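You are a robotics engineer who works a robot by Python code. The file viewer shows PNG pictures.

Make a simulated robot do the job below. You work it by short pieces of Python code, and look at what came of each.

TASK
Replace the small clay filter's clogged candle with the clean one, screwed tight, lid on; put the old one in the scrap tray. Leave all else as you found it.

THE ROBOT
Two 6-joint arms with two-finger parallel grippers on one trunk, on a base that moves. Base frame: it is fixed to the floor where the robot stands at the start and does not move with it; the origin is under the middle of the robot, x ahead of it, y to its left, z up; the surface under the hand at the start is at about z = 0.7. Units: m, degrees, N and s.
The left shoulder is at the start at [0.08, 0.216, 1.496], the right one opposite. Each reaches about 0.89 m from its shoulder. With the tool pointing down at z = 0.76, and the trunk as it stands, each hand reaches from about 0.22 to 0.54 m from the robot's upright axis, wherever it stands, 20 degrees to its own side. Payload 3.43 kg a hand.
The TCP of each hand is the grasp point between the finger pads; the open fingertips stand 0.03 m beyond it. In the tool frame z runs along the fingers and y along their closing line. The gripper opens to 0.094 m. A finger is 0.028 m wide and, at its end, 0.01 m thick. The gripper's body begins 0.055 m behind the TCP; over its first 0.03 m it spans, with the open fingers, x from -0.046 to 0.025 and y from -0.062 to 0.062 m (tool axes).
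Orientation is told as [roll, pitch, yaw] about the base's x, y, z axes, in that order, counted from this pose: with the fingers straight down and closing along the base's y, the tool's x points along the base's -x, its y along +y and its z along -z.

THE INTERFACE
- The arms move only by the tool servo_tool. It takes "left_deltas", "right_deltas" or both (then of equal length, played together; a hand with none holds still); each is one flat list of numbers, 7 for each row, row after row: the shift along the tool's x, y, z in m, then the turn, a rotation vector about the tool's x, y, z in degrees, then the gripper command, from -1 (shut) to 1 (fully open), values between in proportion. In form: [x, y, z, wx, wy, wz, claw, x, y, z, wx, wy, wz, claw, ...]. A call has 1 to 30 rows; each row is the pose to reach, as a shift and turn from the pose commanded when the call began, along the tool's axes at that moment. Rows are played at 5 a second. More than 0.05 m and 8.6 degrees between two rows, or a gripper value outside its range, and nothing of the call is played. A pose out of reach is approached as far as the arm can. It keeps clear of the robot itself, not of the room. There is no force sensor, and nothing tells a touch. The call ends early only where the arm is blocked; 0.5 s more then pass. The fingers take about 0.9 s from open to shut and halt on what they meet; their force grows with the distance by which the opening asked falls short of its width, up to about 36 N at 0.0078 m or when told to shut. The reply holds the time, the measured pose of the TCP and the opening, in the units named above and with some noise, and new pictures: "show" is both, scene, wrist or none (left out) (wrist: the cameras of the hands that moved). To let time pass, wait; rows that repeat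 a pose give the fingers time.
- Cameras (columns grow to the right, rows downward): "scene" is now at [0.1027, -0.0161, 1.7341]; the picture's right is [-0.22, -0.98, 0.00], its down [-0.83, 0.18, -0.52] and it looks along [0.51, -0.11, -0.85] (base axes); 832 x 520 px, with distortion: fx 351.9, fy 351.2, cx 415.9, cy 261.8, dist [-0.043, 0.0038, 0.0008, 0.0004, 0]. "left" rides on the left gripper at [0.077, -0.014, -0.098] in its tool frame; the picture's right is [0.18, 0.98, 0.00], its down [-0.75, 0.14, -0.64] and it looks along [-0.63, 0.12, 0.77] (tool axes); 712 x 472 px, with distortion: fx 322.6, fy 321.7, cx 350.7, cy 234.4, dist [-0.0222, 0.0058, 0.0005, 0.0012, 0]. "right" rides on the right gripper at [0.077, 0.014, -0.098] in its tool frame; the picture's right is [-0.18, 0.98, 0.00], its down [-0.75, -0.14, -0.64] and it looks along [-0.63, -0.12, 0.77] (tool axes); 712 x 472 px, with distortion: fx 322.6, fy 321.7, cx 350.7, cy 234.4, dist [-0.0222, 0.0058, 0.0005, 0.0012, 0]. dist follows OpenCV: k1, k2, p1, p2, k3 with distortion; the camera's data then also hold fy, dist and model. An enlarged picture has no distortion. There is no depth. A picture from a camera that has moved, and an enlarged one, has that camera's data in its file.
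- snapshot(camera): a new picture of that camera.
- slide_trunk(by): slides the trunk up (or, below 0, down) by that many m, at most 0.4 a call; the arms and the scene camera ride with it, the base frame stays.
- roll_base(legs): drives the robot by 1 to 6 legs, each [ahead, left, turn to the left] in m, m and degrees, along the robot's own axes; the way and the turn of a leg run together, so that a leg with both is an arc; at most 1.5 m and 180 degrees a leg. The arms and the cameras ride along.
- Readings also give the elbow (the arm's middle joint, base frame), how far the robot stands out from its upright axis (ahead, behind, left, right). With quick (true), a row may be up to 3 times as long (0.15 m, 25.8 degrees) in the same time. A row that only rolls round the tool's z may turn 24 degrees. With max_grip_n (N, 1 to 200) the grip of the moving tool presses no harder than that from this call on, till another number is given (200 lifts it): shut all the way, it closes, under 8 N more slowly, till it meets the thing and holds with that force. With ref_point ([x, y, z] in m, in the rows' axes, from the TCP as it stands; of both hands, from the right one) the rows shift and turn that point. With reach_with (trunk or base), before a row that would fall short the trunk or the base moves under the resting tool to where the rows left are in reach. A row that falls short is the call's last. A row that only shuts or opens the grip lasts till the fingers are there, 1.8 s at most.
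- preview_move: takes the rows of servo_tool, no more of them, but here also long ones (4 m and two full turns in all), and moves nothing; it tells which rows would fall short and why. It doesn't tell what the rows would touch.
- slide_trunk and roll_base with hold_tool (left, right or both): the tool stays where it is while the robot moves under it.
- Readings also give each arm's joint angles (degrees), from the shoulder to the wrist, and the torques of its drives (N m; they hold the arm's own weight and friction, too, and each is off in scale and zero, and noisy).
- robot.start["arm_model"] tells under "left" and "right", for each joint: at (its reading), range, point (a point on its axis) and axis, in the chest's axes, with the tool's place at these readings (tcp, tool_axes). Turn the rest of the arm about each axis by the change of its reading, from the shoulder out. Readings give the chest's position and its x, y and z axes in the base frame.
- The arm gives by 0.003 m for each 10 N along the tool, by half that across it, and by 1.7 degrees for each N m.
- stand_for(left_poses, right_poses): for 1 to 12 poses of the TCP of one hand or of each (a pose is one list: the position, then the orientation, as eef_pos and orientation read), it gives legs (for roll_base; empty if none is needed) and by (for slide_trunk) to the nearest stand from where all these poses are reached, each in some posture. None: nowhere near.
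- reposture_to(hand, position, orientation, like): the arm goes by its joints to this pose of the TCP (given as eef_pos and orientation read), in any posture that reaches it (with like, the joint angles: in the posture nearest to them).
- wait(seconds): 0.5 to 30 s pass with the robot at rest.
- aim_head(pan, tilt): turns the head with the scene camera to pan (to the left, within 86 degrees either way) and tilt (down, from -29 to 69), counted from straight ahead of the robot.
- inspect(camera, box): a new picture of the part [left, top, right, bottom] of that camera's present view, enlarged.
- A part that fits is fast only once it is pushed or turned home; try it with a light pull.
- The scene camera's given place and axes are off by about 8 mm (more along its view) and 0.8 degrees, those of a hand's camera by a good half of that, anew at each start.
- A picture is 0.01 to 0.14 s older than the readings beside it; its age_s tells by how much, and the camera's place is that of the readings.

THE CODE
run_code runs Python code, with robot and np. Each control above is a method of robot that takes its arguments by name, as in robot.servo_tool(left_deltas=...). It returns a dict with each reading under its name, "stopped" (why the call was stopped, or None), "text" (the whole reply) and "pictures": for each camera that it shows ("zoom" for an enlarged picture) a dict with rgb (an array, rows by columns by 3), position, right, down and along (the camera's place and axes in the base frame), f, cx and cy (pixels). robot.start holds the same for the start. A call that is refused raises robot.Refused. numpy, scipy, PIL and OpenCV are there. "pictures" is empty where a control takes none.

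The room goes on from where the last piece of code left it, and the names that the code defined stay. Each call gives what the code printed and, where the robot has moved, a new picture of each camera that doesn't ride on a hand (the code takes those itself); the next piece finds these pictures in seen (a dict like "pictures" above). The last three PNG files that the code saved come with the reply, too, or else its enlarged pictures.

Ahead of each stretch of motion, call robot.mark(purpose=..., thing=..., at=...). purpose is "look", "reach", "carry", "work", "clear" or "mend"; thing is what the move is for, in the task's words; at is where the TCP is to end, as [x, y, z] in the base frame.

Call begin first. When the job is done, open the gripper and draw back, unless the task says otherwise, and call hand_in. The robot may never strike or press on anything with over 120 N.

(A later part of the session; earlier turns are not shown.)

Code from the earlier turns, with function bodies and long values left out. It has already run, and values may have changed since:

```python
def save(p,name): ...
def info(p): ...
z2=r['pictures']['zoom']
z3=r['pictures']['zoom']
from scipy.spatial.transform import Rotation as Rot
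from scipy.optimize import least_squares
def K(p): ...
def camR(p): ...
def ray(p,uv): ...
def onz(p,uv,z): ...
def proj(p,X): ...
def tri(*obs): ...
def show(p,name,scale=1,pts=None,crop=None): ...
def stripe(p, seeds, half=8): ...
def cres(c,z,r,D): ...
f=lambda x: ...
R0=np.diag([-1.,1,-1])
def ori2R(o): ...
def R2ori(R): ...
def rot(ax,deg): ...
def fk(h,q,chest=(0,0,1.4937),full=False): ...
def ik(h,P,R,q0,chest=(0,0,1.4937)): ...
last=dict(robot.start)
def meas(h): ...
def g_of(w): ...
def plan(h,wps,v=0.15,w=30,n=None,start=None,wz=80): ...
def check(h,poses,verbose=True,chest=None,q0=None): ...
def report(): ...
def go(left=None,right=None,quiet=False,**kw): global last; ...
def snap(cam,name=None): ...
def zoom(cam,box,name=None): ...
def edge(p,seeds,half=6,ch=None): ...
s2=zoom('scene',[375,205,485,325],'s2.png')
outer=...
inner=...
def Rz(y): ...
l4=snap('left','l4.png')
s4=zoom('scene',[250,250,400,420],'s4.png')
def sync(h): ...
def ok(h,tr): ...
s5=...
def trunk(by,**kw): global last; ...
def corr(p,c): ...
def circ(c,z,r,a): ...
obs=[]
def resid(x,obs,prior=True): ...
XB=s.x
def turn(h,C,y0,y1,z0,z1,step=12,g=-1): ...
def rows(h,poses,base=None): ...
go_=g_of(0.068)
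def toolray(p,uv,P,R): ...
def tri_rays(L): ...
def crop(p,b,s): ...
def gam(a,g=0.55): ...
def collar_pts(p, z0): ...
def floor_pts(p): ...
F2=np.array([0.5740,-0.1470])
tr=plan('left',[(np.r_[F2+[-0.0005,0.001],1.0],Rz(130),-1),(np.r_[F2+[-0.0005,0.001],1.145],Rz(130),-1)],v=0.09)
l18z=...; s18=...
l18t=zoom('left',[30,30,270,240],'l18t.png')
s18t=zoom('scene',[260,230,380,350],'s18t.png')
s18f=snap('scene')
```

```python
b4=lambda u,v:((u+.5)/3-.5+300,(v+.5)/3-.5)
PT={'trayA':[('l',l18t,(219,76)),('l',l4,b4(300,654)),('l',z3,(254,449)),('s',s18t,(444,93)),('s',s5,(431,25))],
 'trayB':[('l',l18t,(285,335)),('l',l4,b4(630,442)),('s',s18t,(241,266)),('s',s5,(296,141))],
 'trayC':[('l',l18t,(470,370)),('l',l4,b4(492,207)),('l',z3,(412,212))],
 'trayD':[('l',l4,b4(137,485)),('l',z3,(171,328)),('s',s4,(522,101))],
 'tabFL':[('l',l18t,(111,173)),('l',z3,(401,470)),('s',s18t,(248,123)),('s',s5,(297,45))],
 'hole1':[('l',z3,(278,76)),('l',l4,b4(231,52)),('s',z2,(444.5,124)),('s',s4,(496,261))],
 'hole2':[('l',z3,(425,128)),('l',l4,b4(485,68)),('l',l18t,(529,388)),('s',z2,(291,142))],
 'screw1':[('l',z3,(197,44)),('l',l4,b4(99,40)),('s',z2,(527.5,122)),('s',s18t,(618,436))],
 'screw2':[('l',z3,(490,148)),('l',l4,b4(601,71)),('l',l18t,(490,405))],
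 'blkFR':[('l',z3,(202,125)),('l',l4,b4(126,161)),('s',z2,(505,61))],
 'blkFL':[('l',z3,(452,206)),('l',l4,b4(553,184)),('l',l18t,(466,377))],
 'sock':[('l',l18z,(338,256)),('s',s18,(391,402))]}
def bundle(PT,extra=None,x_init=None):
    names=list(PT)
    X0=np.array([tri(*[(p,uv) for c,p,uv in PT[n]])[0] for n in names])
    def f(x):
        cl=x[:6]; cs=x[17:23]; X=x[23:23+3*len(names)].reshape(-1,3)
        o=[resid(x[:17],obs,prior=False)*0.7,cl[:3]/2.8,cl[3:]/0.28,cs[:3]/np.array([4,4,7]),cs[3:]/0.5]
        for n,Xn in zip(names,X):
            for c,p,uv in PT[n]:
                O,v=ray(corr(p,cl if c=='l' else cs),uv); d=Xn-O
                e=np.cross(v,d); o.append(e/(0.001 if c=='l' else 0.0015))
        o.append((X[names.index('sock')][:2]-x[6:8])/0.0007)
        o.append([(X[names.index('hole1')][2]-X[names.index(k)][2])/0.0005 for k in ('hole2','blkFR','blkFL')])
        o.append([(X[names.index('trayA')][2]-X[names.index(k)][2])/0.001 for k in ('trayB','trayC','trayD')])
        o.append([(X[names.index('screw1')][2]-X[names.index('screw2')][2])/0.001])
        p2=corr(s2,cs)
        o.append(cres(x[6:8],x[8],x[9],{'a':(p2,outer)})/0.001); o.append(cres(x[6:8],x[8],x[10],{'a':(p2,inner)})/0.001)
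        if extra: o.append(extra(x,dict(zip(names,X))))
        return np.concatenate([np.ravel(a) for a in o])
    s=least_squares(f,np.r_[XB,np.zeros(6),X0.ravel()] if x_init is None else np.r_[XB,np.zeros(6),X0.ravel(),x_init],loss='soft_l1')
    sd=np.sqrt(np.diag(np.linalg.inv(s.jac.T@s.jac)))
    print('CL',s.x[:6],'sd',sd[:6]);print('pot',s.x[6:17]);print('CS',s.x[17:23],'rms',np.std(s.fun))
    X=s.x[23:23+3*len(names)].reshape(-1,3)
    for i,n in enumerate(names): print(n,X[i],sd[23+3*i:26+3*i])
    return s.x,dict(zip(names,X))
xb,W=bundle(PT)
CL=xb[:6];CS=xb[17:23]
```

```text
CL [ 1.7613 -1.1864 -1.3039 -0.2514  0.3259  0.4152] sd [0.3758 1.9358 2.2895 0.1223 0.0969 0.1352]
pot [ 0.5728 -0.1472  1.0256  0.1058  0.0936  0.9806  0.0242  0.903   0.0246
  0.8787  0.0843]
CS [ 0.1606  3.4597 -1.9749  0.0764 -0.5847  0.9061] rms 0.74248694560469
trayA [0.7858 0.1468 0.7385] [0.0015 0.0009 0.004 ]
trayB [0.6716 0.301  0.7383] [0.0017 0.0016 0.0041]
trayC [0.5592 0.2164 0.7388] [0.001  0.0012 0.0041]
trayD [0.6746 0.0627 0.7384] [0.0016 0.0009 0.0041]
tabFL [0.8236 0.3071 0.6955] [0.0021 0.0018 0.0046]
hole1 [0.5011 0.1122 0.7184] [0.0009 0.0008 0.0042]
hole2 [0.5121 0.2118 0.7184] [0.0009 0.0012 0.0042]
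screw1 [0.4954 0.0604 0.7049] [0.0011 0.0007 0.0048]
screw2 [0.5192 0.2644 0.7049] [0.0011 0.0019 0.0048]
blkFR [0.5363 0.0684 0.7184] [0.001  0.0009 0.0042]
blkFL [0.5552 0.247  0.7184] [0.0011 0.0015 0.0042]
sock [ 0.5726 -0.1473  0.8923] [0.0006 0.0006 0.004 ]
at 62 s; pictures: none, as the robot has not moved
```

```python
z2c=corr(z2,CS)
for uv in [(318,228),(321,243),(320,264),(312,443),(271,380),(355,380),(281,255),(361,255)]:
    print(uv,onz(z2c,uv,0.7225))
print('near corner',onz(corr(s18f,CS),(268,463),0.698),onz(corr(s18f,CS),(290,461),0.698))
def Rt(az,th,roll=0):  # tool leaning th forward along azimuth az; roll 0: camera on the under side, 180: on top
    return rot('z',az)@rot('y',-th)@rot('z',roll)@R0
qc=np.array(last['left_joint angles'])
for ch in (1.30,1.28,1.25):
    C=(0.002,-0.001,ch); print('--',ch)
    print('tray',*ik('left',np.array([0.671,0.184,0.758]),Rt(-53.5,65,180),[10,30,0,50,-40,-40,150],C))
    for th in (50,60):
        print('pick up-cam',th,*ik('left',np.array([0.36,0.195,0.731]),Rt(-7,th,180),[0,-40,0,90,-5,-20,170],C))
        print('pick dn-cam',th,*ik('left',np.array([0.36,0.195,0.731]),Rt(-7,th,0),[0,-40,0,90,0,-20,0],C))
    for H in ((0.501,0.112),(0.512,0.212)):
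      for az in (-7,-50,-90,50,90):
        print('hole',H,az,*ik('left',np.r_[H,0.79],Rt(az,-38,0),[0,20,0,60,0,-100,az],C))
```

```text
(318, 228) [0.4503 0.1984 0.7225]
(321, 243) [0.4404 0.1974 0.7225]
(320, 264) [0.4275 0.1991 0.7225]
(312, 443) [0.3238 0.2128 0.7225]
(271, 380) [0.3649 0.2338 0.7225]
(355, 380) [0.3535 0.1847 0.7225]
(281, 255) [0.4386 0.2224 0.7225]
(361, 255) [0.4272 0.1737 0.7225]
near corner [0.2097 0.3577 0.698 ] [0.2025 0.3026 0.698 ]
-- 1.3
tray [ 13.9092  31.1574   0.      34.485   73.898  -60.5607  74.9796] 1.7105845598405873e-13
pick up-cam 50 [ -0.2845 -34.5088   0.     109.5109  11.9247 -25.6913 164.8947] 4.55970063583591e-12
pick dn-cam 50 [ -0.2864 -34.5061   0.     109.5178  11.9174 -25.7003 -15.0967] 6.634307335568409e-13
pick up-cam 60 [  1.0283 -35.4793   0.     104.1128  38.2516 -11.2626 138.2523] 2.282975949445643e-12
pick dn-cam 60 [  1.0262 -35.479    0.     104.1222  38.2147 -11.269  -41.7094] 5.071532504889112e-13
hole (0.501, 0.112) -7 [ -12.2425   41.8661    0.       33.9986    3.5816 -115.        5.5788] 11.18515420798166
hole (0.501, 0.112) -50 [ -21.7099   35.0327    0.       46.5006  -19.1821 -115.      -31.2883] 12.416943595414963
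hole (0.501, 0.112) -90 [ -28.6309   19.9776    0.       72.9204  -34.9847 -109.5486  -68.4698] 6.947744872302553e-11
hole (0.501, 0.112) 50 [  -0.6911   24.2238    0.       66.4118   31.2985 -113.5076   57.5383] 7.529852246202015e-13
hole (0.501, 0.112) 90 [  3.205   10.1291   0.      86.7845  38.3077 -97.4206  91.7637] 4.745234197113019e-13
hole (0.512, 0.212) -7 [  -1.8586   41.8201    0.       33.9278   -3.5101 -115.       -5.462 ] 12.112983890102043
hole (0.512, 0.212) -50 [ -10.9984   28.9378    0.       57.8401  -25.8169 -115.      -44.3619] 7.655459257410163
hole (0.512, 0.212) -90 [ -16.6755   14.9935    0.       80.1557  -37.4854 -104.2888  -79.9082] 2.5130830518894023e-13
hole (0.512, 0.212) 50 [  10.4118   28.6495    0.       58.3987   26.1387 -115.       45.0709] 7.1744653543296275
hole (0.512, 0.212) 90 [  16.0115   14.7383    0.       80.5309   37.5755 -103.9792   80.5236] 3.76008420048668e-13
-- 1.28
tray [ 13.9092  27.9118   0.      44.2035  70.5547 -62.5395  81.9905] 2.853319265579648e-13
pick up-cam 50 [ -0.2834 -35.6006   0.     113.7726  10.7179 -28.8    166.2513] 7.077315274993559e-12
pick dn-cam 50 [ -0.2853 -35.5975   0.     113.7792  10.7117 -28.8092 -13.7412] 2.891569026435731e-13
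pick up-cam 60 [  1.0359 -36.8833   0.     108.6153  30.4178 -13.8317 146.2726] 4.644921887847103e-13
pick dn-cam 60 [  1.0339 -36.8826   0.     108.6243  30.3915 -13.839  -33.6997] 3.9181176986148344e-13
hole (0.501, 0.112) -7 [ -12.2531   46.1803    0.       27.6032    3.5683 -115.        5.4642] 22.63423701144805
hole (0.501, 0.112) -50 [ -21.6735   38.3098    0.       42.0437  -19.4871 -115.      -31.0945] 26.944653604006664
hole (0.501, 0.112) -90 [ -28.6309   19.8598    0.       76.6839  -35.7971 -112.521   -70.7317] 1.6873163495454712e-13
hole (0.501, 0.112) 50 [  -0.6814   23.742     0.       70.057    32.4042 -115.       59.5065] 7.137214531931594
hole (0.501, 0.112) 90 [   3.2051   10.2453    0.       90.2193   38.6504 -100.2009   93.9993] 9.414626290825378e-14
hole (0.512, 0.212) -7 [  -1.8479   46.1788    0.       27.4457   -3.495  -115.       -5.3466] 23.553653925460996
hole (0.512, 0.212) -50 [ -11.0203   29.0681    0.       59.5398  -26.9406 -115.      -45.5559] 22.54699196969724
hole (0.512, 0.212) -90 [ -16.6757   15.0121    0.       83.7149  -38.1021 -107.1164  -82.1855] 1.6098779512175297e-13
hole (0.512, 0.212) 50 [  10.4348   28.6944    0.       60.2685   27.2827 -115.       46.3156] 22.00246394087881
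hole (0.512, 0.212) 90 [  16.0115   14.7628    0.       84.082    38.1801 -106.802    82.8004] 7.383733526419546e-14
-- 1.25
tray [ 13.9091  25.1269   0.      54.5581  67.0931 -65.279   89.8502] 2.0215063865790477e-13
pick up-cam 50 [ -0.2822 -36.9481   0.     119.9079   9.3399 -33.5153 167.86  ] 3.4050549470688046e-13
pick dn-cam 50 [ -0.2841 -36.9442   0.     119.914    9.3349 -33.5249 -12.1337] 2.0021149661831957e-13
pick up-cam 60 [  1.0441 -38.7199   0.     115.0748  23.1238 -17.9718 153.8488] 3.4627906841717086e-13
pick dn-cam 60 [  1.042  -38.7184   0.     115.0832  23.1066 -17.98   -26.1326] 5.258468773588049e-13
hole (0.501, 0.112) -7 [ -12.271    53.232     0.       17.0932    3.4962 -115.        5.2557] 36.300517277624394
hole (0.501, 0.112) -50 [ -21.5437   47.4109    0.       27.4035  -18.9192 -115.      -29.3327] 45.48825528292285
hole (0.501, 0.112) -90 [ -28.647    19.5223    0.       81.9244  -37.4239 -115.      -74.05  ] 7.057733673300394
hole (0.501, 0.112) 50 [  -0.5942   22.5243    0.       75.6595   34.5347 -115.       62.5306] 25.92475713123279
hole (0.501, 0.112) 90 [   3.2053   10.7832    0.       94.9206   39.3663 -104.2736   97.3729] 3.7966837026737514e-13
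hole (0.512, 0.212) -7 [  -1.83     53.2707    0.       16.859    -3.4214 -115.       -5.1392] 37.18045055551086
hole (0.512, 0.212) -50 [ -11.1395   27.986     0.       64.7632  -29.0853 -115.      -48.1242] 43.98322373166013
hole (0.512, 0.212) -90 [ -16.6759   15.4168    0.       88.5409  -39.2387 -111.2015  -85.6447] 1.1429636985024056e-13
hole (0.512, 0.212) 50 [  10.5562   27.5267    0.       65.6657   29.4479 -115.       48.9494] 43.28635610391046
hole (0.512, 0.212) 90 [  16.0115   15.1755    0.       88.8997   39.2981 -110.8832   86.2581] 2.4895229639465896e-13
at 62 s; pictures: none, as the robot has not moved
```

```python
AZ=-53.5
robot.mark(purpose='carry',thing='clogged candle',at=[0.671,0.184,0.758])
tr=plan('left',[((0.638,-0.02,1.143),Rt(-51,10,180),-1),((0.665,0.10,1.11),Rt(AZ,25,180),-1),((0.664,0.193,1.045),Rt(AZ,42,180),-1)],v=0.17,w=35)
check('left',tr)
if ok('left',tr):
    go(left=tr)
    l19=snap('left','l19.png')
    trunk(-0.165)
    l20=snap('left','l20.png'); s20=zoom('scene',[220,200,400,420],'s20.png')
```

```text
left n 15 max err 0.0 qmin [ -36.   26.    0.   64.    0. -114.  120.] qmax [ 10.  51.   0.  85.  37. -85. 166.] end [ 10.  26.   0.  80.  37. -85. 120.] max step 5.0
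left [0.6627 0.1928 1.0427] [0.3, 41.8, 127.0] w 0.0476 | err mm [-1.3 -0.2 -2.3] deg [0.  0.3 0.3] q [9.9, 25.9, 0.0, 79.8, 36.8, -85.0, 120.6] tq [-0.7, 18.24, -0.61, 8.02, 0.88, 0.56, 0.04]
right [ 0.5291 -0.4412  1.098 ] [0.1, -24.7, -0.1] w 0.0354 | err mm [ 0.9  0.4 -2.7] deg [ 0.1  0.3 -0.1] q [31.7, 18.7, 0.0, 108.2, 13.2, -105.0, -25.7] tq [0.96, 16.06, -1.52, 6.95, 0.61, 1.16, 0.1]
t 65.7 chest [0.0018, -0.0008, 1.4538] stopped None
left moved [-0.0007  0.0008 -0.1636]
right moved [ 0.0013  0.0011 -0.165 ]
left [0.662  0.1936 0.8791] [0.3, 41.8, 126.9] w 0.0476 | err mm [-1.3 -0.2 -2.3] deg [0.  0.3 0.2] q [9.9, 26.0, 0.0, 79.6, 36.7, -84.9, 120.6] tq [-0.47, 18.32, -0.6, 7.31, 0.99, 0.63, -0.08]
right [ 0.5304 -0.4401  0.933 ] [0.1, -24.7, -0.1] w 0.0354 | err mm [ 0.9  0.4 -2.7] deg [ 0.1  0.3 -0.1] q [31.7, 18.6, 0.0, 108.0, 13.2, -104.8, -25.8] tq [0.84, 16.02, -1.65, 6.75, 0.59, 1.26, 0.09]
t 68.3 chest [0.0008, 0.0009, 1.2918] stopped None
at 68 s; pictures: scene, l19.png, l20.png, s20.png
```

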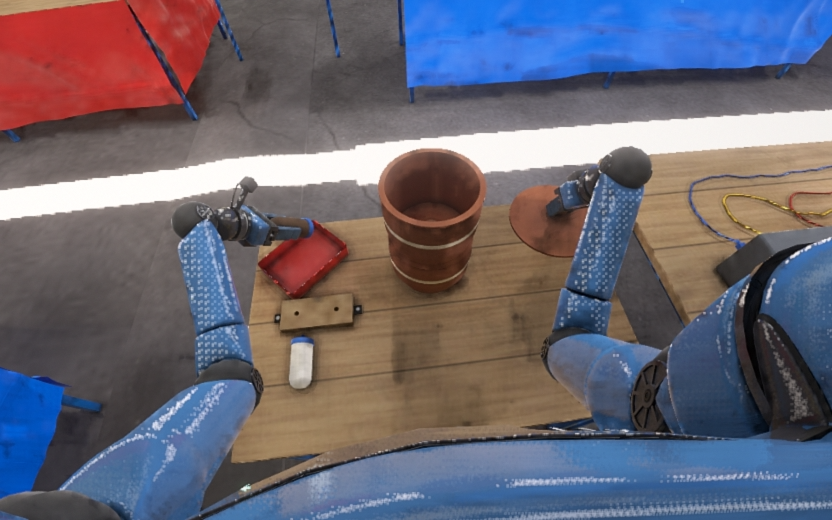

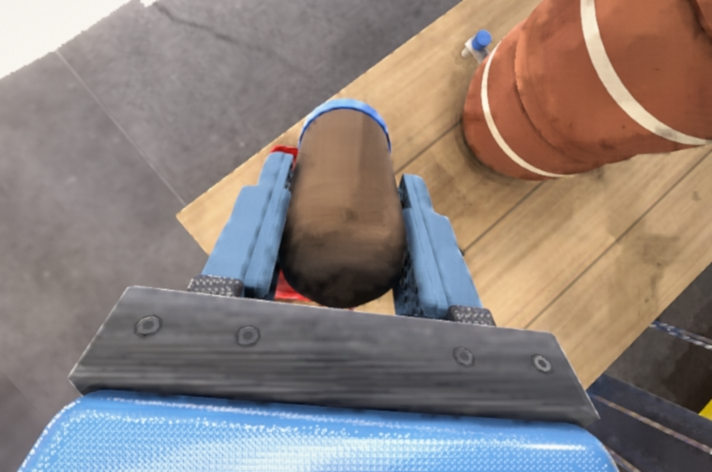

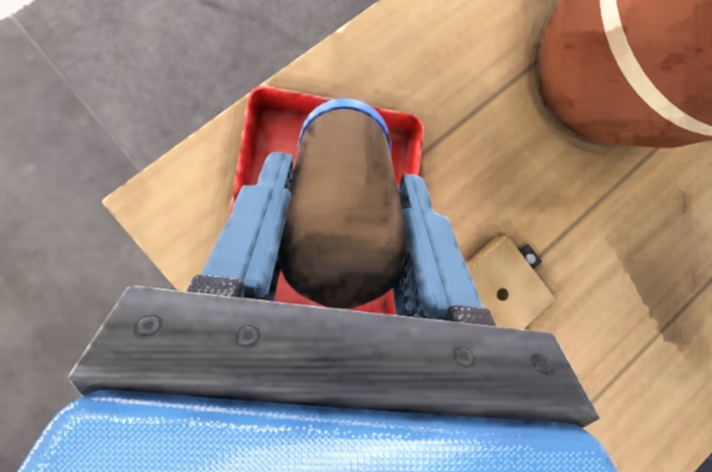

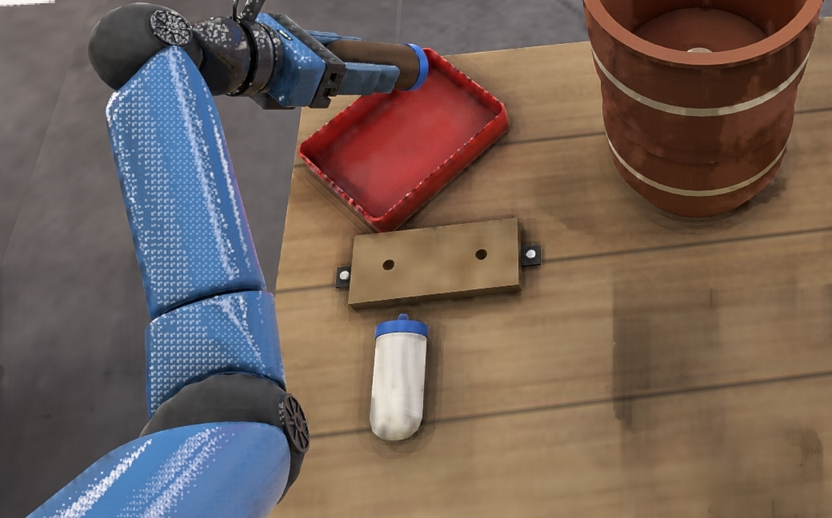

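```python
l20b=zoom('left',[450,215,580,330],'l20b.png'); l20t=zoom('left',[90,60,440,290],'l20t.png'); s20c=zoom('scene',[265,280,375,400],'s20c.png')
```

```text
at 68 s; pictures: l20b.png, l20t.png, s20c.png
```

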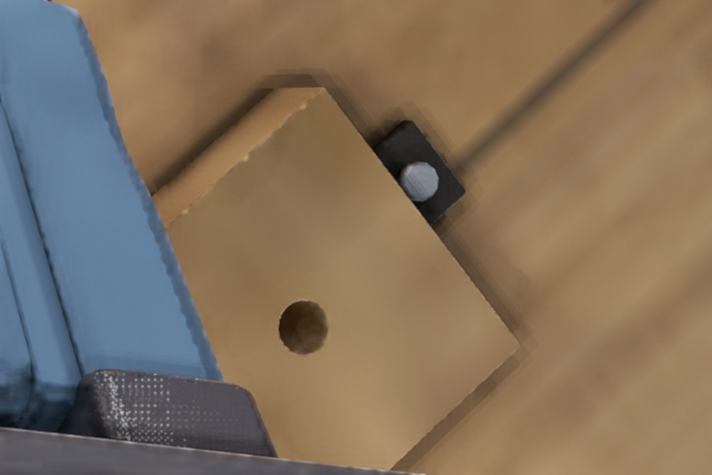

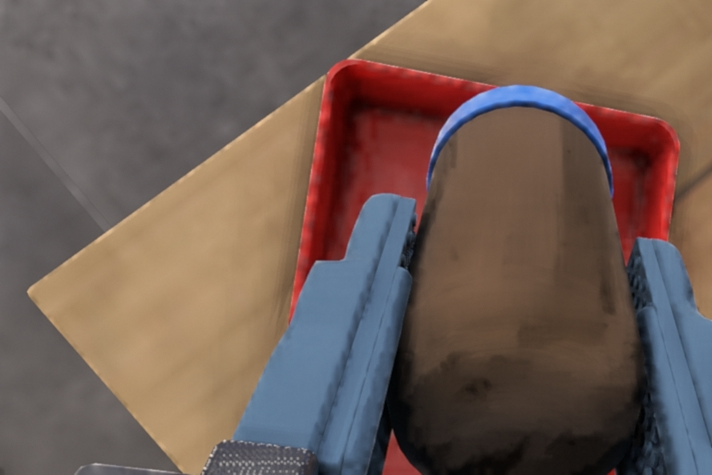

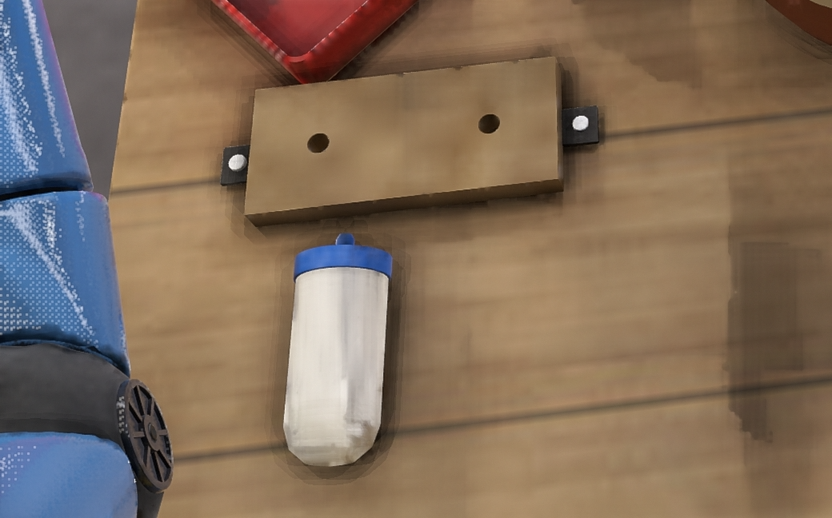

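```python
PT['hole1']+=[('l',l20b,(303,326.5)),('s',s20c,(489,124))]
PT['hole2']+=[('s',s20c,(318,143))]
PT['screw1']+=[('l',l20b,(420,181)),('s',s20c,(580.5,122.5))]
PT['screw2']+=[('s',s20c,(237,162))]
PT['blkFR']+=[('l',l20b,(324,88)),('s',s20c,(556,57))]
PT['blkFL']+=[('s',s20c,(255,90))]
PT['blkNR']=[('l',l20b,(520,345)),('s',s20c,(560,178))]
PT['blkFRb']=[('l',l20b,(276,89)),('s',s20c,(561,71))]
PT['tabFL']+=[('l',l20t,(27,291)),('l',l19,(176,215))]
PT['trayA']+=[('l',l20t,(335,66))]
PT['trayD']+=[('l',l20t,(672,128)),('s',s20,(505,110))]
PT['trayC']+=[('s',s20,(377,222))]
PT['trayB']+=[('s',s20,(300,150))]
del PT['blkFRb']
xb,W=bundle(PT,extra=lambda x,X:[(X['blkNR'][2]-X['hole1'][2])/0.0005])
CL=xb[:6];CS=xb[17:23]
p=corr(l20b,CL)
print('hole dia',np.linalg.norm(onz(p,(279,326),W['hole1'][2])-onz(p,(328,327),W['hole1'][2])))
o,v=ray(p,(276,89)); t=((W['blkFR'][:2]-o[:2])@v[:2])/(v[:2]@v[:2]); print('block foot',o+t*v)
```

```text
CL [ 1.8935 -2.6706  0.1754 -0.2894  0.3041  0.4118] sd [0.3323 0.9121 0.83   0.0967 0.0902 0.1244]
pot [ 0.5728 -0.1472  1.0235  0.1058  0.0937  0.9785  0.0242  0.901   0.0246
  0.8768  0.0843]
CS [-0.1538  4.5592 -0.5433  0.0812 -0.5676  0.9938] rms 0.7145260314416556
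trayA [0.7865 0.1471 0.7363] [0.0011 0.0008 0.0017]
trayB [0.672  0.3007 0.7363] [0.0014 0.0012 0.0018]
trayC [0.5589 0.2166 0.7365] [0.001  0.0009 0.0019]
trayD [0.6738 0.0623 0.7366] [0.0009 0.0007 0.0017]
tabFL [0.8241 0.307  0.6938] [0.0018 0.0012 0.0027]
hole1 [0.5009 0.1123 0.7179] [0.0007 0.0006 0.0014]
hole2 [0.5121 0.2114 0.7179] [0.0008 0.0007 0.0014]
screw1 [0.4952 0.0606 0.7044] [0.0007 0.0006 0.0017]
screw2 [0.5189 0.2638 0.7042] [0.001  0.0011 0.0018]
blkFR [0.5358 0.0684 0.7179] [0.0007 0.0007 0.0014]
blkFL [0.5552 0.2467 0.718 ] [0.001  0.001  0.0014]
sock [ 0.5726 -0.1473  0.8903] [0.0006 0.0006 0.0027]
blkNR [0.4569 0.0769 0.7179] [0.0011 0.0011 0.0014]
hole dia 0.012336798914624986
block foot [0.5356 0.0686 0.6987]
at 68 s; pictures: none, as the robot has not moved
```

```python
sync('left')
Pt=np.array([0.670,0.1855,0.7585])
robot.mark(purpose='carry',thing='clogged candle',at=Pt.tolist())
tr=plan('left',[((0.668,0.188,0.80),Rt(AZ,62,180),-1),(Pt,Rt(AZ,65,180),-1)],v=0.07,w=25)
check('left',tr)
if ok('left',tr):
    go(left=tr)
    l21=snap('left','l21.png'); s21=zoom('scene',[220,200,380,330],'s21.png')
```

```text
left n 11 max err 0.0 qmin [ 10.  24.   0.  39.  38. -84.  78.] qmax [ 14.  30.   0.  79.  72. -61. 120.] end [ 14.  30.   0.  39.  72. -61.  78.] max step 6.2
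left [0.6714 0.184  0.7601] [-0.7, 65.8, 126.0] w 0.0476 | err mm [ 1.4 -1.5  1.6] deg [-0.5 -0.7  0.1] q [14.0, 29.4, 0.0, 39.2, 73.2, -61.4, 77.6] tq [-0.18, 16.68, -0.27, 5.99, 0.75, 0.04, -0.06]
right [ 0.5303 -0.4401  0.9327] [0.1, -24.7, -0.1] w 0.0354 | err mm [ 0.8  0.4 -3. ] deg [ 0.1  0.3 -0.1] q [31.7, 18.6, 0.0, 108.0, 13.2, -104.7, -25.8] tq [0.65, 15.9, -1.42, 6.7, 0.64, 1.23, 0.08]
t 70.8 chest [0.0006, 0.0008, 1.2919] stopped None
at 71 s; pictures: scene, l21.png, s21.png
```

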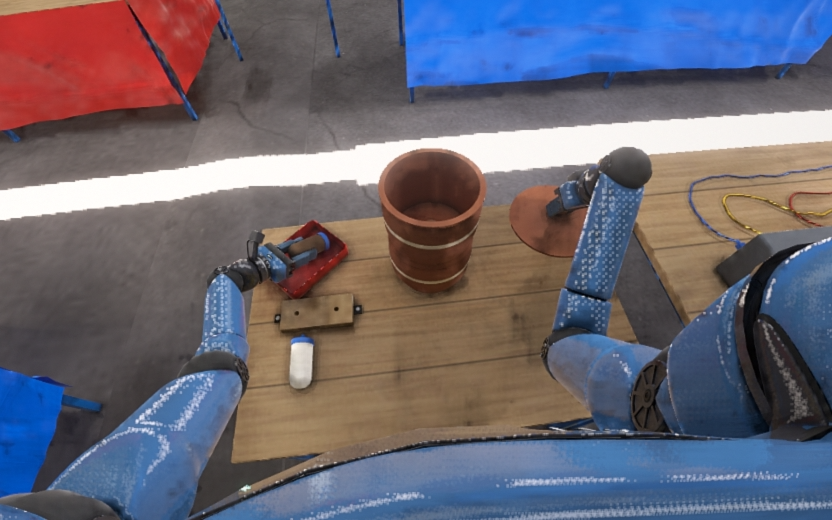

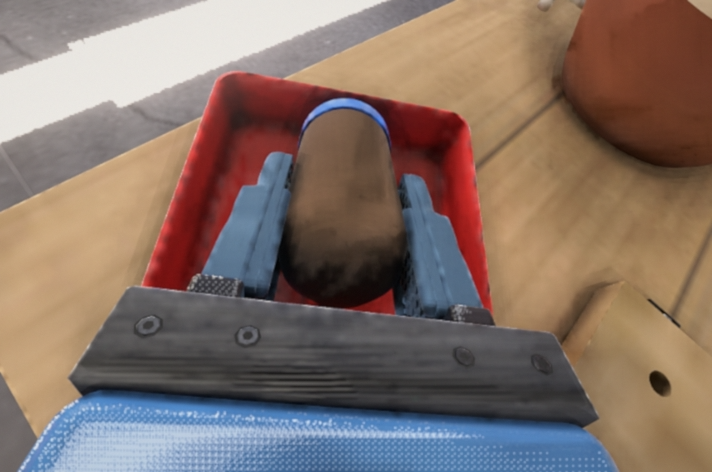

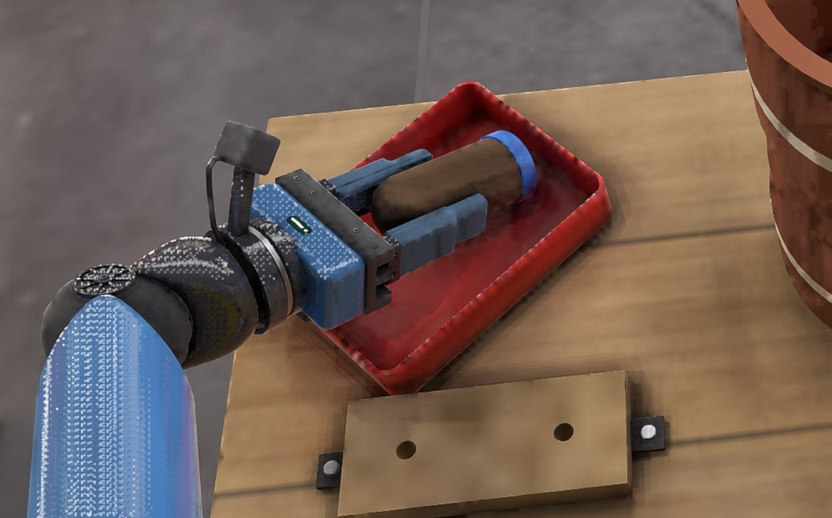

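```python
robot.mark(purpose='clear',thing='clogged candle',at=Pt.tolist())
Rtr=Rt(AZ,65,180)
go(left=[[Pt,Rtr,g_of(0.047)],[Pt,Rtr,g_of(0.052)],[Pt,Rtr,g_of(0.066)]])
l22=snap('left','l22.png'); s22=zoom('scene',[220,200,380,330],'s22.png')
def seg_d(O,v,A,a,L):
    # distance of rays to the segment A..A+L*a
    ts=np.linspace(0,L,200); P=A+ts[:,None]*a-O
    return np.min(np.linalg.norm(np.cross(P[None],v[:,None]),axis=2),axis=1)
sil=edge(s20c,[(294,290),(291,330),(287,380),(284,420),(289,447),(308,462),(332,466),(356,460),(374,446),(381,420),(383,380),(386,330),(388,290)],4,ch=(0,0,1))
p=corr(s20c,CS); O,v=ray(p,sil)
def fcap(x):
    a=np.array([np.cos(np.radians(x[2])),np.sin(np.radians(x[2])),0]); return (seg_d(O,v,np.array([x[0],x[1],.7224]),a,.08)-x[3])*1000
s=least_squares(fcap,[.35,.21,-7,.0242]); print(s.x,s.fun.round(1)); CAN=s.x
```

```text
left [0.6703 0.1849 0.7573] [-0.2, 65.0, 126.5] w 0.0662 | err mm [ 0.3 -0.6 -1.2] deg [ 0.1 -0.1  0.2] q [13.9, 29.5, 0.0, 39.3, 72.4, -61.3, 78.4] tq [-0.44, 18.43, -0.83, 6.03, 0.96, -0.07, 0.02]
right [ 0.5302 -0.4402  0.9327] [0.1, -24.7, -0.1] w 0.0354 | err mm [ 0.7  0.3 -3. ] deg [ 0.1  0.3 -0.1] q [31.7, 18.6, 0.0, 108.0, 13.2, -104.7, -25.8] tq [0.77, 16.54, -1.72, 6.83, 0.65, 1.19, 0.09]
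t 71.9 chest [0.0005, 0.0008, 1.2917] stopped None
[ 0.3485  0.2112 -7.1066  0.0246] [-0.1  0.  -0.1 -0.1  0.7  0.1 -1.   0.2  0.7 -0.1 -0.1 -0.1 -0.1]
at 72 s; pictures: scene, l22.png, s22.png
```

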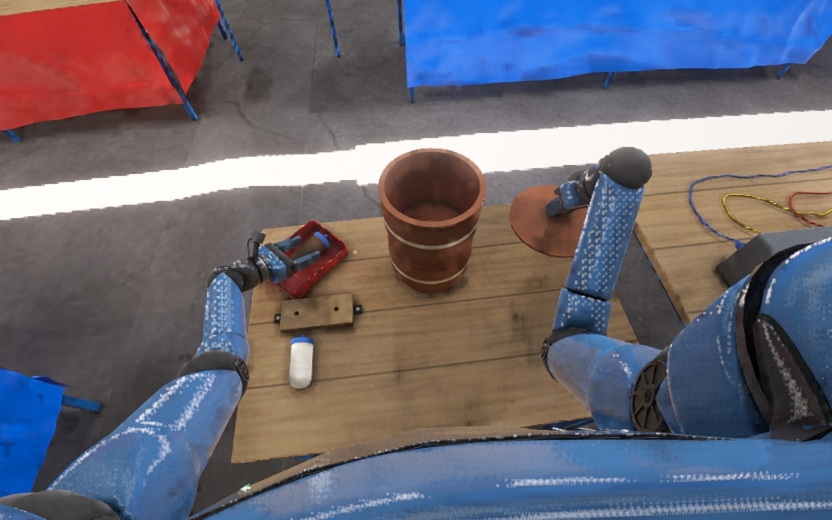

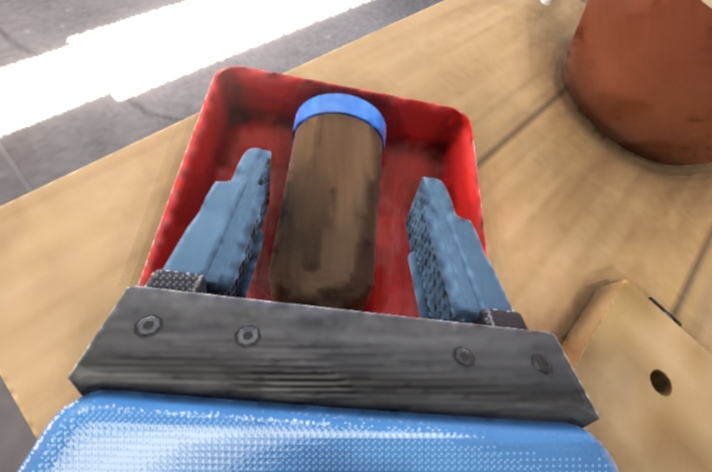

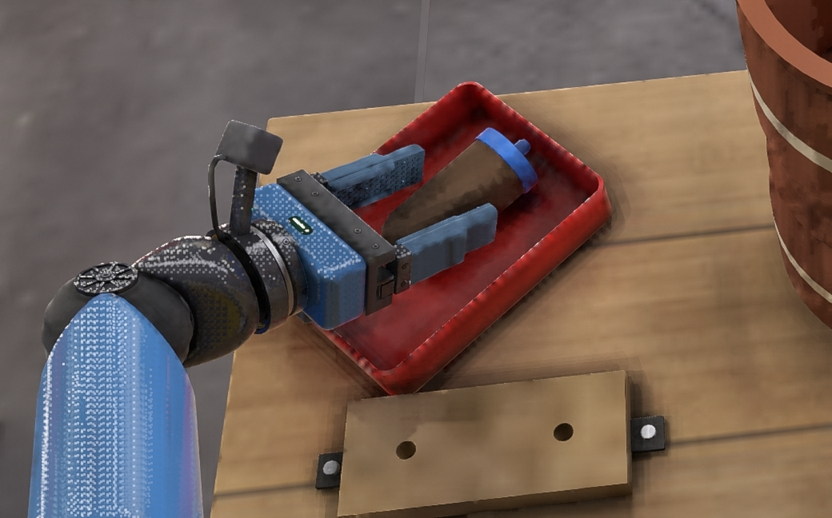

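```python
azc=CAN[2]; ac=np.array([np.cos(np.radians(azc)),np.sin(np.radians(azc)),0])
Pc=np.array([CAN[0],CAN[1],0.7315])+0.015*ac
Rc=Rt(azc,60,180)
pre=Pc-0.018*ac+[0,0,0.058]
robot.mark(purpose='reach',thing='clean candle',at=Pc.tolist())
tr=plan('left',[((0.655,0.20,0.805),Rt(AZ+2,62,180),g_of(0.066)),((0.56,0.215,0.845),Rt(-38,58,180),g_of(0.08)),((0.42,0.212,0.835),Rt(-14,58,180),g_of(0.08)),(pre,Rc,g_of(0.08))],v=0.17,w=35)
Q,E=check('left',tr)
if ok('left',tr):
    go(left=tr)
    l23=snap('left','l23.png'); s23=zoom('scene',[220,200,400,420],'s23.png')
```

```text
left n 15 max err 0.0 qmin [ 11. -41.   0.  42.  33. -68.  81.] qmax [ 17.  28.   0. 124.  71. -24. 140.] end [ 11. -41.   0. 119.  40. -24. 133.] max step 12.6
left [0.3471 0.2104 0.7884] [-0.4, 60.3, 172.4] w 0.0794 | err mm [ 1.6 -1.1 -1.1] deg [ 0.2 -0.3 -0.1] q [11.9, -41.1, 0.0, 118.6, 43.0, -24.7, 129.8] tq [-0.23, -2.95, -0.57, 7.24, 0.29, 0.61, -0.06]
right [ 0.5304 -0.4402  0.9325] [0.1, -24.7, -0.1] w 0.0354 | err mm [ 0.9  0.3 -3.2] deg [ 0.1  0.3 -0.1] q [31.7, 18.6, 0.0, 108.0, 13.2, -104.7, -25.8] tq [0.94, 16.37, -1.67, 6.86, 0.61, 1.15, 0.13]
t 75.3 chest [0.0008, 0.0007, 1.2918] stopped None
at 75 s; pictures: scene, l23.png, s23.png
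```

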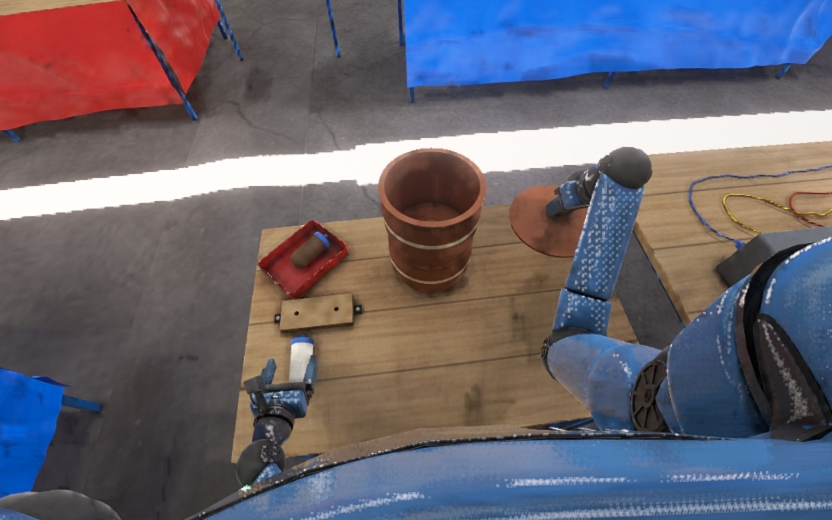

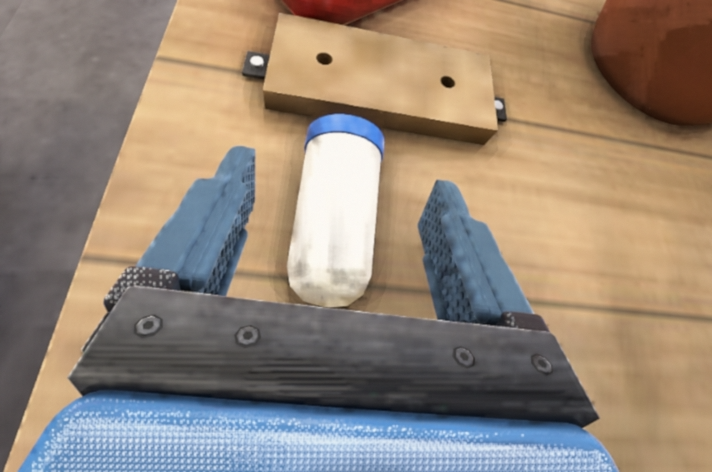

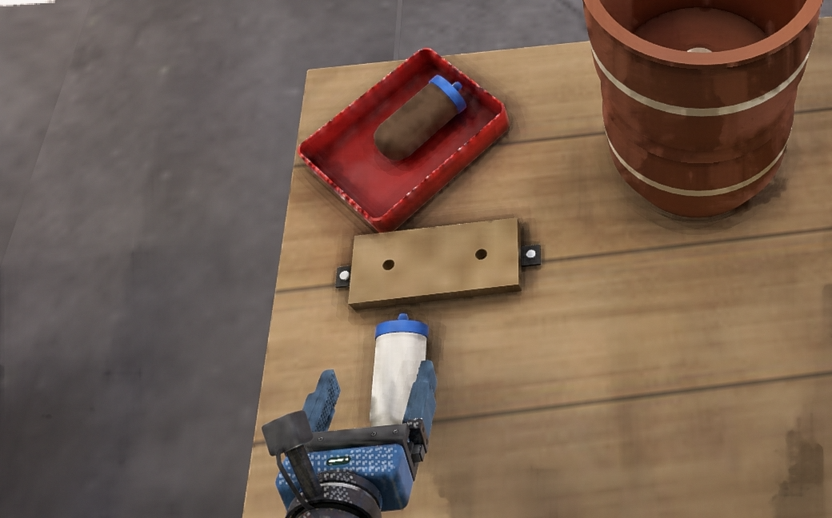

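```python
l23b=zoom('left',[235,5,515,155],'l23b.png'); l23c=zoom('left',[260,100,420,315],'l23c.png')
sil2=edge(l23,[(303,160),(299,190),(294,225),(289,260),(291,287),(305,301),(352,303),(367,288),(373,262),(376,225),(379,190),(381,165)],3,ch=(0,0,1))
p=corr(l23,CL); O,v=ray(p,sil2)
s=least_squares(fcap,[.35,.21,-7,.0242]); print(s.x,s.fun.round(1))
```

```text
[ 0.3486  0.2101 -8.0794  0.0246] [ 0.3  0.  -0.2 -0.4  0.5 -0.2 -0.1 -0.1 -0.1 -0.1  0.1  0.2]
at 75 s; pictures: l23b.png, l23c.png
```

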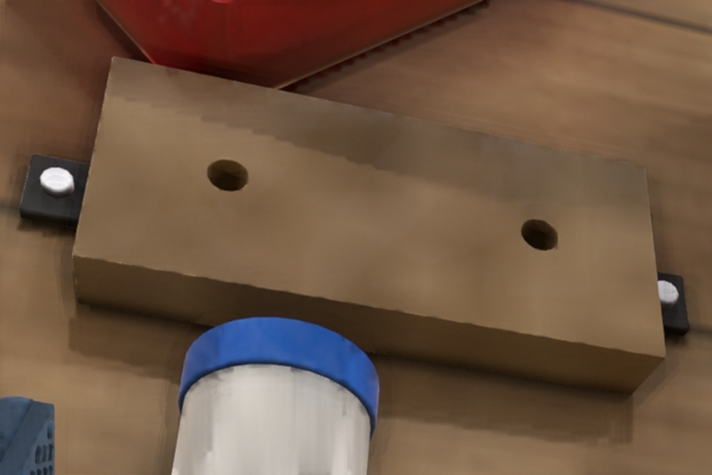

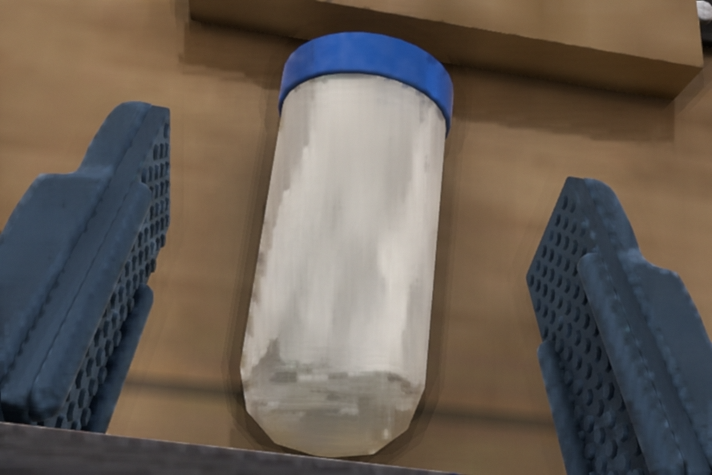

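```python
CAN=s.x.copy()
PT['hole1']+=[('l',l23b,(539,234.5))]; PT['hole2']+=[('l',l23b,(227.5,175))]
PT['screw2']+=[('l',l23b,(57,180))]; PT['blkFL']+=[('l',l23b,(112,57))]; PT['blkFR']+=[('l',l23b,(646,168))]; PT['blkNR']+=[('l',l23b,(665,358))]
xb,W=bundle(PT,extra=lambda x,X:[(X['blkNR'][2]-X['hole1'][2])/0.0005]); CL=xb[:6];CS=xb[17:23]
for h,uv,pp in (('hole1',(539,234.5),l23b),('hole2',(227.5,175),l23b),('hole1',(303,326.5),l20b)): print(h,onz(corr(pp,CL),uv,W['hole1'][2]))
sync('left')
azc=-7.7; ac=np.array([np.cos(np.radians(azc)),np.sin(np.radians(azc)),0])
Pc=np.array([0.3486,0.2102,0.7325])+0.015*ac; Rc=Rt(azc,60,180)
robot.mark(purpose='reach',thing='clean candle',at=Pc.tolist())
tr=plan('left',[(Pc,Rc,g_of(0.07))],v=0.06)+[[Pc,Rc,-1]]
Q,E=check('left',tr)
if ok('left',tr):
    go(left=tr)
    l24=snap('left','l24.png'); l24c=zoom('left',[250,60,440,315],'l24c.png')
```

```text
CL [ 1.837  -2.5598  0.1531 -0.2756  0.3392  0.3262] sd [0.3316 0.8426 0.6947 0.0949 0.0844 0.1032]
pot [ 0.5728 -0.1471  1.0237  0.1057  0.0936  0.9786  0.0242  0.9011  0.0246
  0.8768  0.0843]
CS [ 0.4618  4.5378  0.1291  0.0874 -0.6065  0.9473] rms 0.70662837421182
trayA [0.7862 0.1473 0.7367] [0.0011 0.0008 0.0014]
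trayB [0.6714 0.3005 0.7367] [0.0013 0.0012 0.0016]
trayC [0.5586 0.2163 0.7368] [0.001  0.0009 0.0017]
trayD [0.6737 0.0624 0.7368] [0.0008 0.0007 0.0015]
tabFL [0.8234 0.307  0.6945] [0.0016 0.0012 0.0023]
hole1 [0.5008 0.112  0.7184] [0.0007 0.0005 0.0007]
hole2 [0.5119 0.211  0.7184] [0.0008 0.0006 0.0008]
screw1 [0.4952 0.0604 0.7048] [0.0007 0.0006 0.0012]
screw2 [0.5185 0.2631 0.7047] [0.001  0.0008 0.0012]
blkFR [0.5356 0.0681 0.7183] [0.0007 0.0006 0.0008]
blkFL [0.5549 0.2463 0.7184] [0.0009 0.0007 0.0008]
sock [ 0.5727 -0.1472  0.8905] [0.0006 0.0006 0.0026]
blkNR [0.4569 0.0767 0.7183] [0.0009 0.0008 0.0008]
hole1 [0.5008 0.1116 0.7184]
hole2 [0.5122 0.2106 0.7184]
hole1 [0.5008 0.1123 0.7184]
left n 8 max err 0.0 qmin [  8. -41.   0. 106.  41. -23. 123.] qmax [ 10. -35.   0. 118.  50. -18. 133.] end [  8. -35.   0. 106.  50. -18. 123.] max step 2.3
left [0.3613 0.2087 0.7303] [0.3, 60.0, 172.7] w 0.0494 | err mm [-2.2  0.5 -2.2] deg [-0.1  0.   0.1] q [8.9, -35.5, 0.0, 106.0, 51.4, -18.2, 121.8] tq [0.05, -1.85, -0.88, 7.61, 0.43, 0.77, -0.02]
right [ 0.5305 -0.44    0.9325] [0.1, -24.7, -0.1] w 0.0354 | err mm [ 1.   0.5 -3.2] deg [ 0.1  0.3 -0.1] q [31.7, 18.6, 0.0, 108.0, 13.2, -104.7, -25.8] tq [0.87, 16.38, -1.6, 6.87, 0.62, 1.14, 0.12]
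t 78.2 chest [0.001, 0.001, 1.2917] stopped None
at 78 s; pictures: scene, l24.png, l24c.png
```

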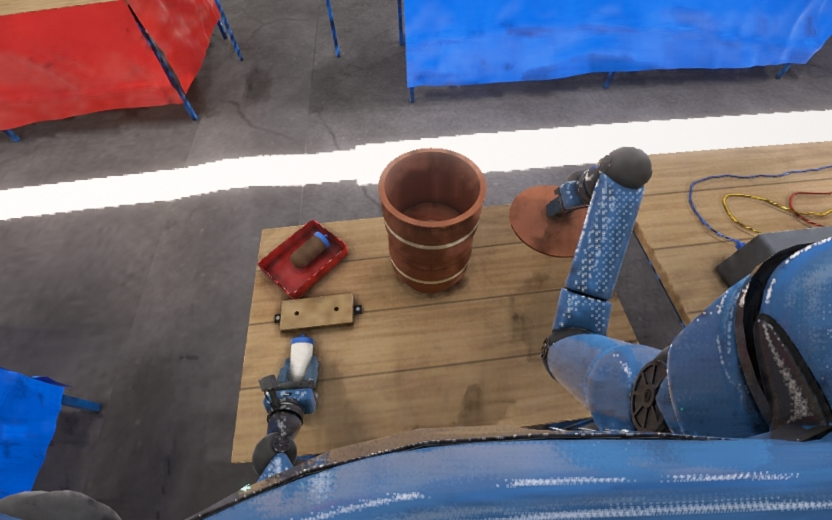

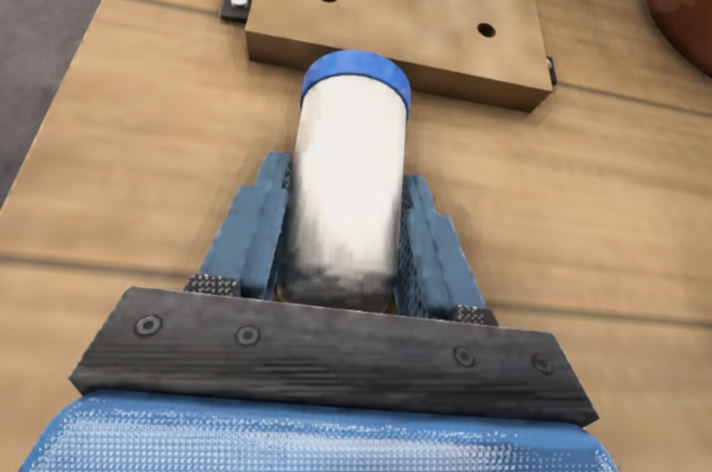

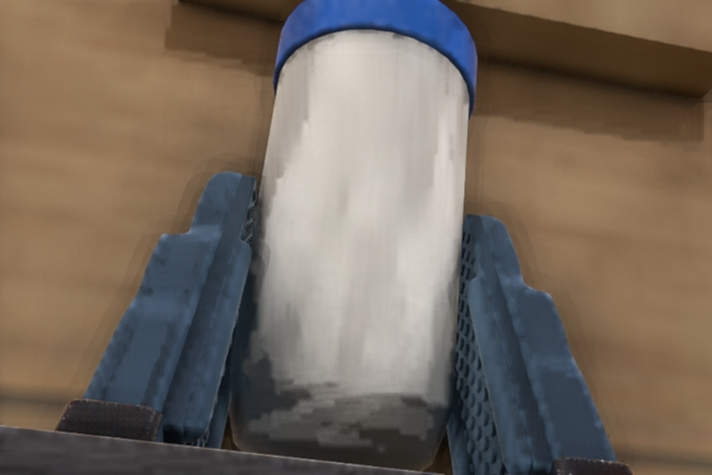

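```python
Pm,Rm=meas('left')
sil3=edge(l24c,[(271,115),(266,145),(262,170)],3,ch=(0,0,1)); sil4=edge(l24c,[(468,135),(466,170),(465,205)],3,ch=(0,0,1))
sil5=edge(l24c,[(251,245),(243,310),(235,380)],3,ch=(0,0,1)); sil6=edge(l24c,[(461,260),(456,320),(450,390)],3,ch=(0,0,1))
p=corr(l24c,CL); O,v=ray(p,np.vstack([sil3,sil4,sil6]))
s=least_squares(lambda x:fcap(np.r_[0.3486,x]),[.21,-7,.0245]); print(s.x,s.fun.round(1))
a_w=np.array([np.cos(np.radians(s.x[1])),np.sin(np.radians(s.x[1])),0.008]); a_w/=np.linalg.norm(a_w)
D_t=Rm.T@(np.array([0.3486,s.x[0],0.7229])-Pm); a_t=Rm.T@a_w
print('dome centre in tool',D_t,'axis in tool',a_t,np.degrees(np.arccos(a_t[2])))
def upright(az,a_t):
    R=Rt(az,-30,180); a=R@a_t; ax=np.cross(a,[0,0,-1.]); 
    return Rot.from_rotvec(ax/np.linalg.norm(ax)*np.arcsin(np.linalg.norm(ax))).as_matrix()@R
H=np.array([0.5121,0.2108]); ZB=0.7184
Ru=upright(-58,a_t); Ph=np.r_[H,ZB+0.0885+0.025]-Ru@D_t; print(Ph,R2ori(Ru))
sync('left')
tr=plan('left',[(Pm+[0.003,0,0.04],Rt(-12,56,180),-1),((0.40,0.21,0.835),Rt(-35,25,180),-1),((0.475,0.21,0.848),Rt(-52,-12,180),-1),(Ph,Ru,-1)],v=0.13,w=36)
Q,E=check('left',tr)
print('tip z',[round((P+R@(D_t+0.102*a_t))[2],3) for P,R,g in tr]); print('tip x',[round((P+R@(D_t+0.102*a_t))[0],3) for P,R,g in tr])
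print(ok('left',tr))
```

```text
[ 0.2114 -8.8632  0.0248] [ 0.2 -0.  -0.2 -0.  -0.   0.1  0.   0.2 -0.2]
dome centre in tool [-0.0129 -0.001  -0.0075] axis in tool [0.5067 0.0228 0.8618] 30.4799691932959
[0.5154 0.2043 0.8189] [ -1.5133 -30.446  122.7618]
left n 20 max err 30.2 qmin [ -12.  -36.    0.   77.  -26. -115.  123.] qmax [ 14.  23.   0. 129.  50. -19. 140.] end [ -12.   23.    0.   77.  -26. -115.  126.] max step 11.8
tip z [np.float64(0.727), np.float64(0.736), np.float64(0.749), np.float64(0.761), np.float64(0.768), np.float64(0.774), np.float64(0.778), np.float64(0.78), np.float64(0.779), np.float64(0.776), np.float64(0.772), np.float64(0.769), np.float64(0.767), np.float64(0.764), np.float64(0.762), np.float64(0.756), np.float64(0.746), np.float64(0.737), np.float64(0.732), np.float64(0.73)]
tip x [np.float64(0.449), np.float64(0.449), np.float64(0.45), np.float64(0.451), np.float64(0.451), np.float64(0.452), np.float64(0.454), np.float64(0.455), np.float64(0.456), np.float64(0.458), np.float64(0.462), np.float64(0.467), np.float64(0.474), np.float64(0.48), np.float64(0.486), np.float64(0.494), np.float64(0.501), np.float64(0.507), np.float64(0.511), np.float64(0.512)]
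left hand would fall short: row 13, 14, 15, 16, 17, 18, 19, 20 (row 13: joint 5 at its end (1 is at the shoulder); short by 0.004 m and 2.0 degrees; the last pose is in reach with the trunk moved by 0.05 m; with reach_with the robot looks for a place from which the rows are in reach)
False
at 78 s; pictures: scene
```

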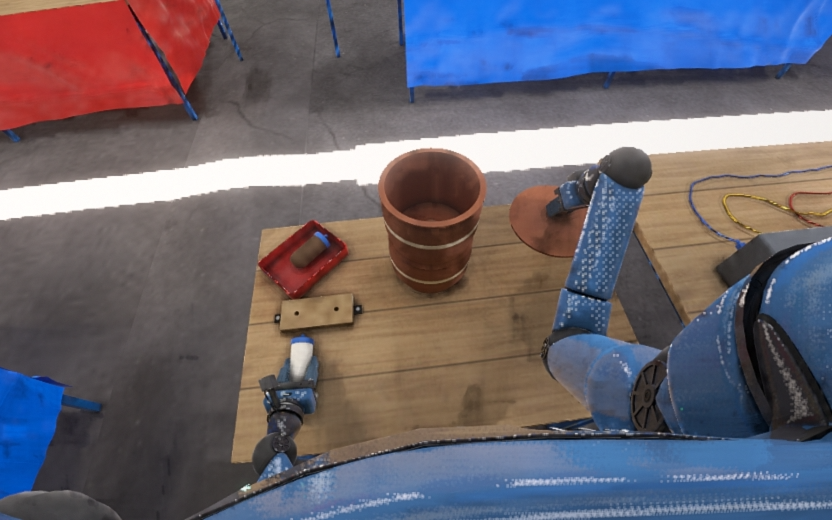

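```python
for ch in (1.34,1.36,1.38):
    for az in (-58,-70):
        Ru=upright(az,a_t); o=[]
        for dz in (0,0.025):
            q,e=ik('left',np.r_[H,ZB+0.0885+dz]-Ru@D_t,Ru,[-12,23,0,70,-26,-110,126],(0.001,0.001,ch)); o+=[q.round(0),round(e,1)]
        q,e=ik('left',np.r_[H,0.80],Rz(az+180),[0,23,0,70,0,-100,126],(0.001,0.001,ch))
        print(ch,az,*o,q.round(0))
Ru=upright(-62,a_t); Ph=np.r_[H,ZB+0.0885+0.025]-Ru@D_t
up=0.07
tr=plan('left',[((0.41,0.21,0.84),Rt(-36,25,180),-1),((0.48,0.208,0.845),Rt(-55,-12,180),-1),(Ph,Ru,-1)],v=0.13,w=36,start=[Pm+[0,0,up],Rm,-1])
Q,E=check('left',tr,chest=np.array(last['chest position'])+[0,0,up]); print(Q[:,5].round(0))
print('tip z',[float(round((P+R@(D_t+0.102*a_t))[2],3)) for P,R,g in tr])
```

```text
1.34 -58 [ -12.   24.    0.   63.  -23. -107.  131.] 0.0 [ -12.   23.    0.   68.  -24. -111.  129.] 0.0 [ -1.  12.   0.  87.  -0. -99. 123.]
1.34 -70 [ -14.   20.    0.   68.  -27. -104.  121.] 0.0 [ -14.   20.    0.   74.  -27. -109.  119.] 0.0 [ -1.  12.   0.  87.  -0. -99. 111.]
1.36 -58 [ -12.   25.    0.   58.  -23. -103.  133.] 0.0 [ -12.   24.    0.   64.  -23. -108.  131.] 0.0 [ -1.  12.   0.  83.  -0. -95. 123.]
1.36 -70 [ -14.   21.    0.   64.  -26. -101.  123.] 0.0 [ -14.   20.    0.   69.  -27. -105.  120.] 0.0 [ -1.  12.   0.  83.  -0. -95. 111.]
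1.38 -58 [-12.  26.   0.  52. -23. -99. 135.] 0.0 [ -12.   25.    0.   59.  -23. -104.  133.] 0.0 [ -1.  12.   0.  79.  -0. -91. 123.]
1.38 -70 [-14.  22.   0.  59. -26. -97. 124.] 0.0 [ -14.   21.    0.   65.  -26. -102.  122.] 0.0 [ -1.  12.   0.  79.  -0. -91. 111.]
left n 19 max err 0.0 qmin [ -12.  -35.    0.   65.  -25. -110.  123.] qmax [ 13.  23.   0. 117.  50. -19. 136.] end [ -12.   23.    0.   65.  -25. -107.  128.] max step 10.6
[ -19.  -24.  -31.  -41.  -52.  -62.  -72.  -81.  -87.  -93.  -98. -103.
 -107. -109. -110. -109. -108. -107. -107.]
tip z [0.794, 0.794, 0.794, 0.794, 0.793, 0.792, 0.789, 0.785, 0.78, 0.774, 0.769, 0.765, 0.762, 0.759, 0.754, 0.745, 0.736, 0.731, 0.73]
at 78 s; pictures: none, as the robot has not moved
```

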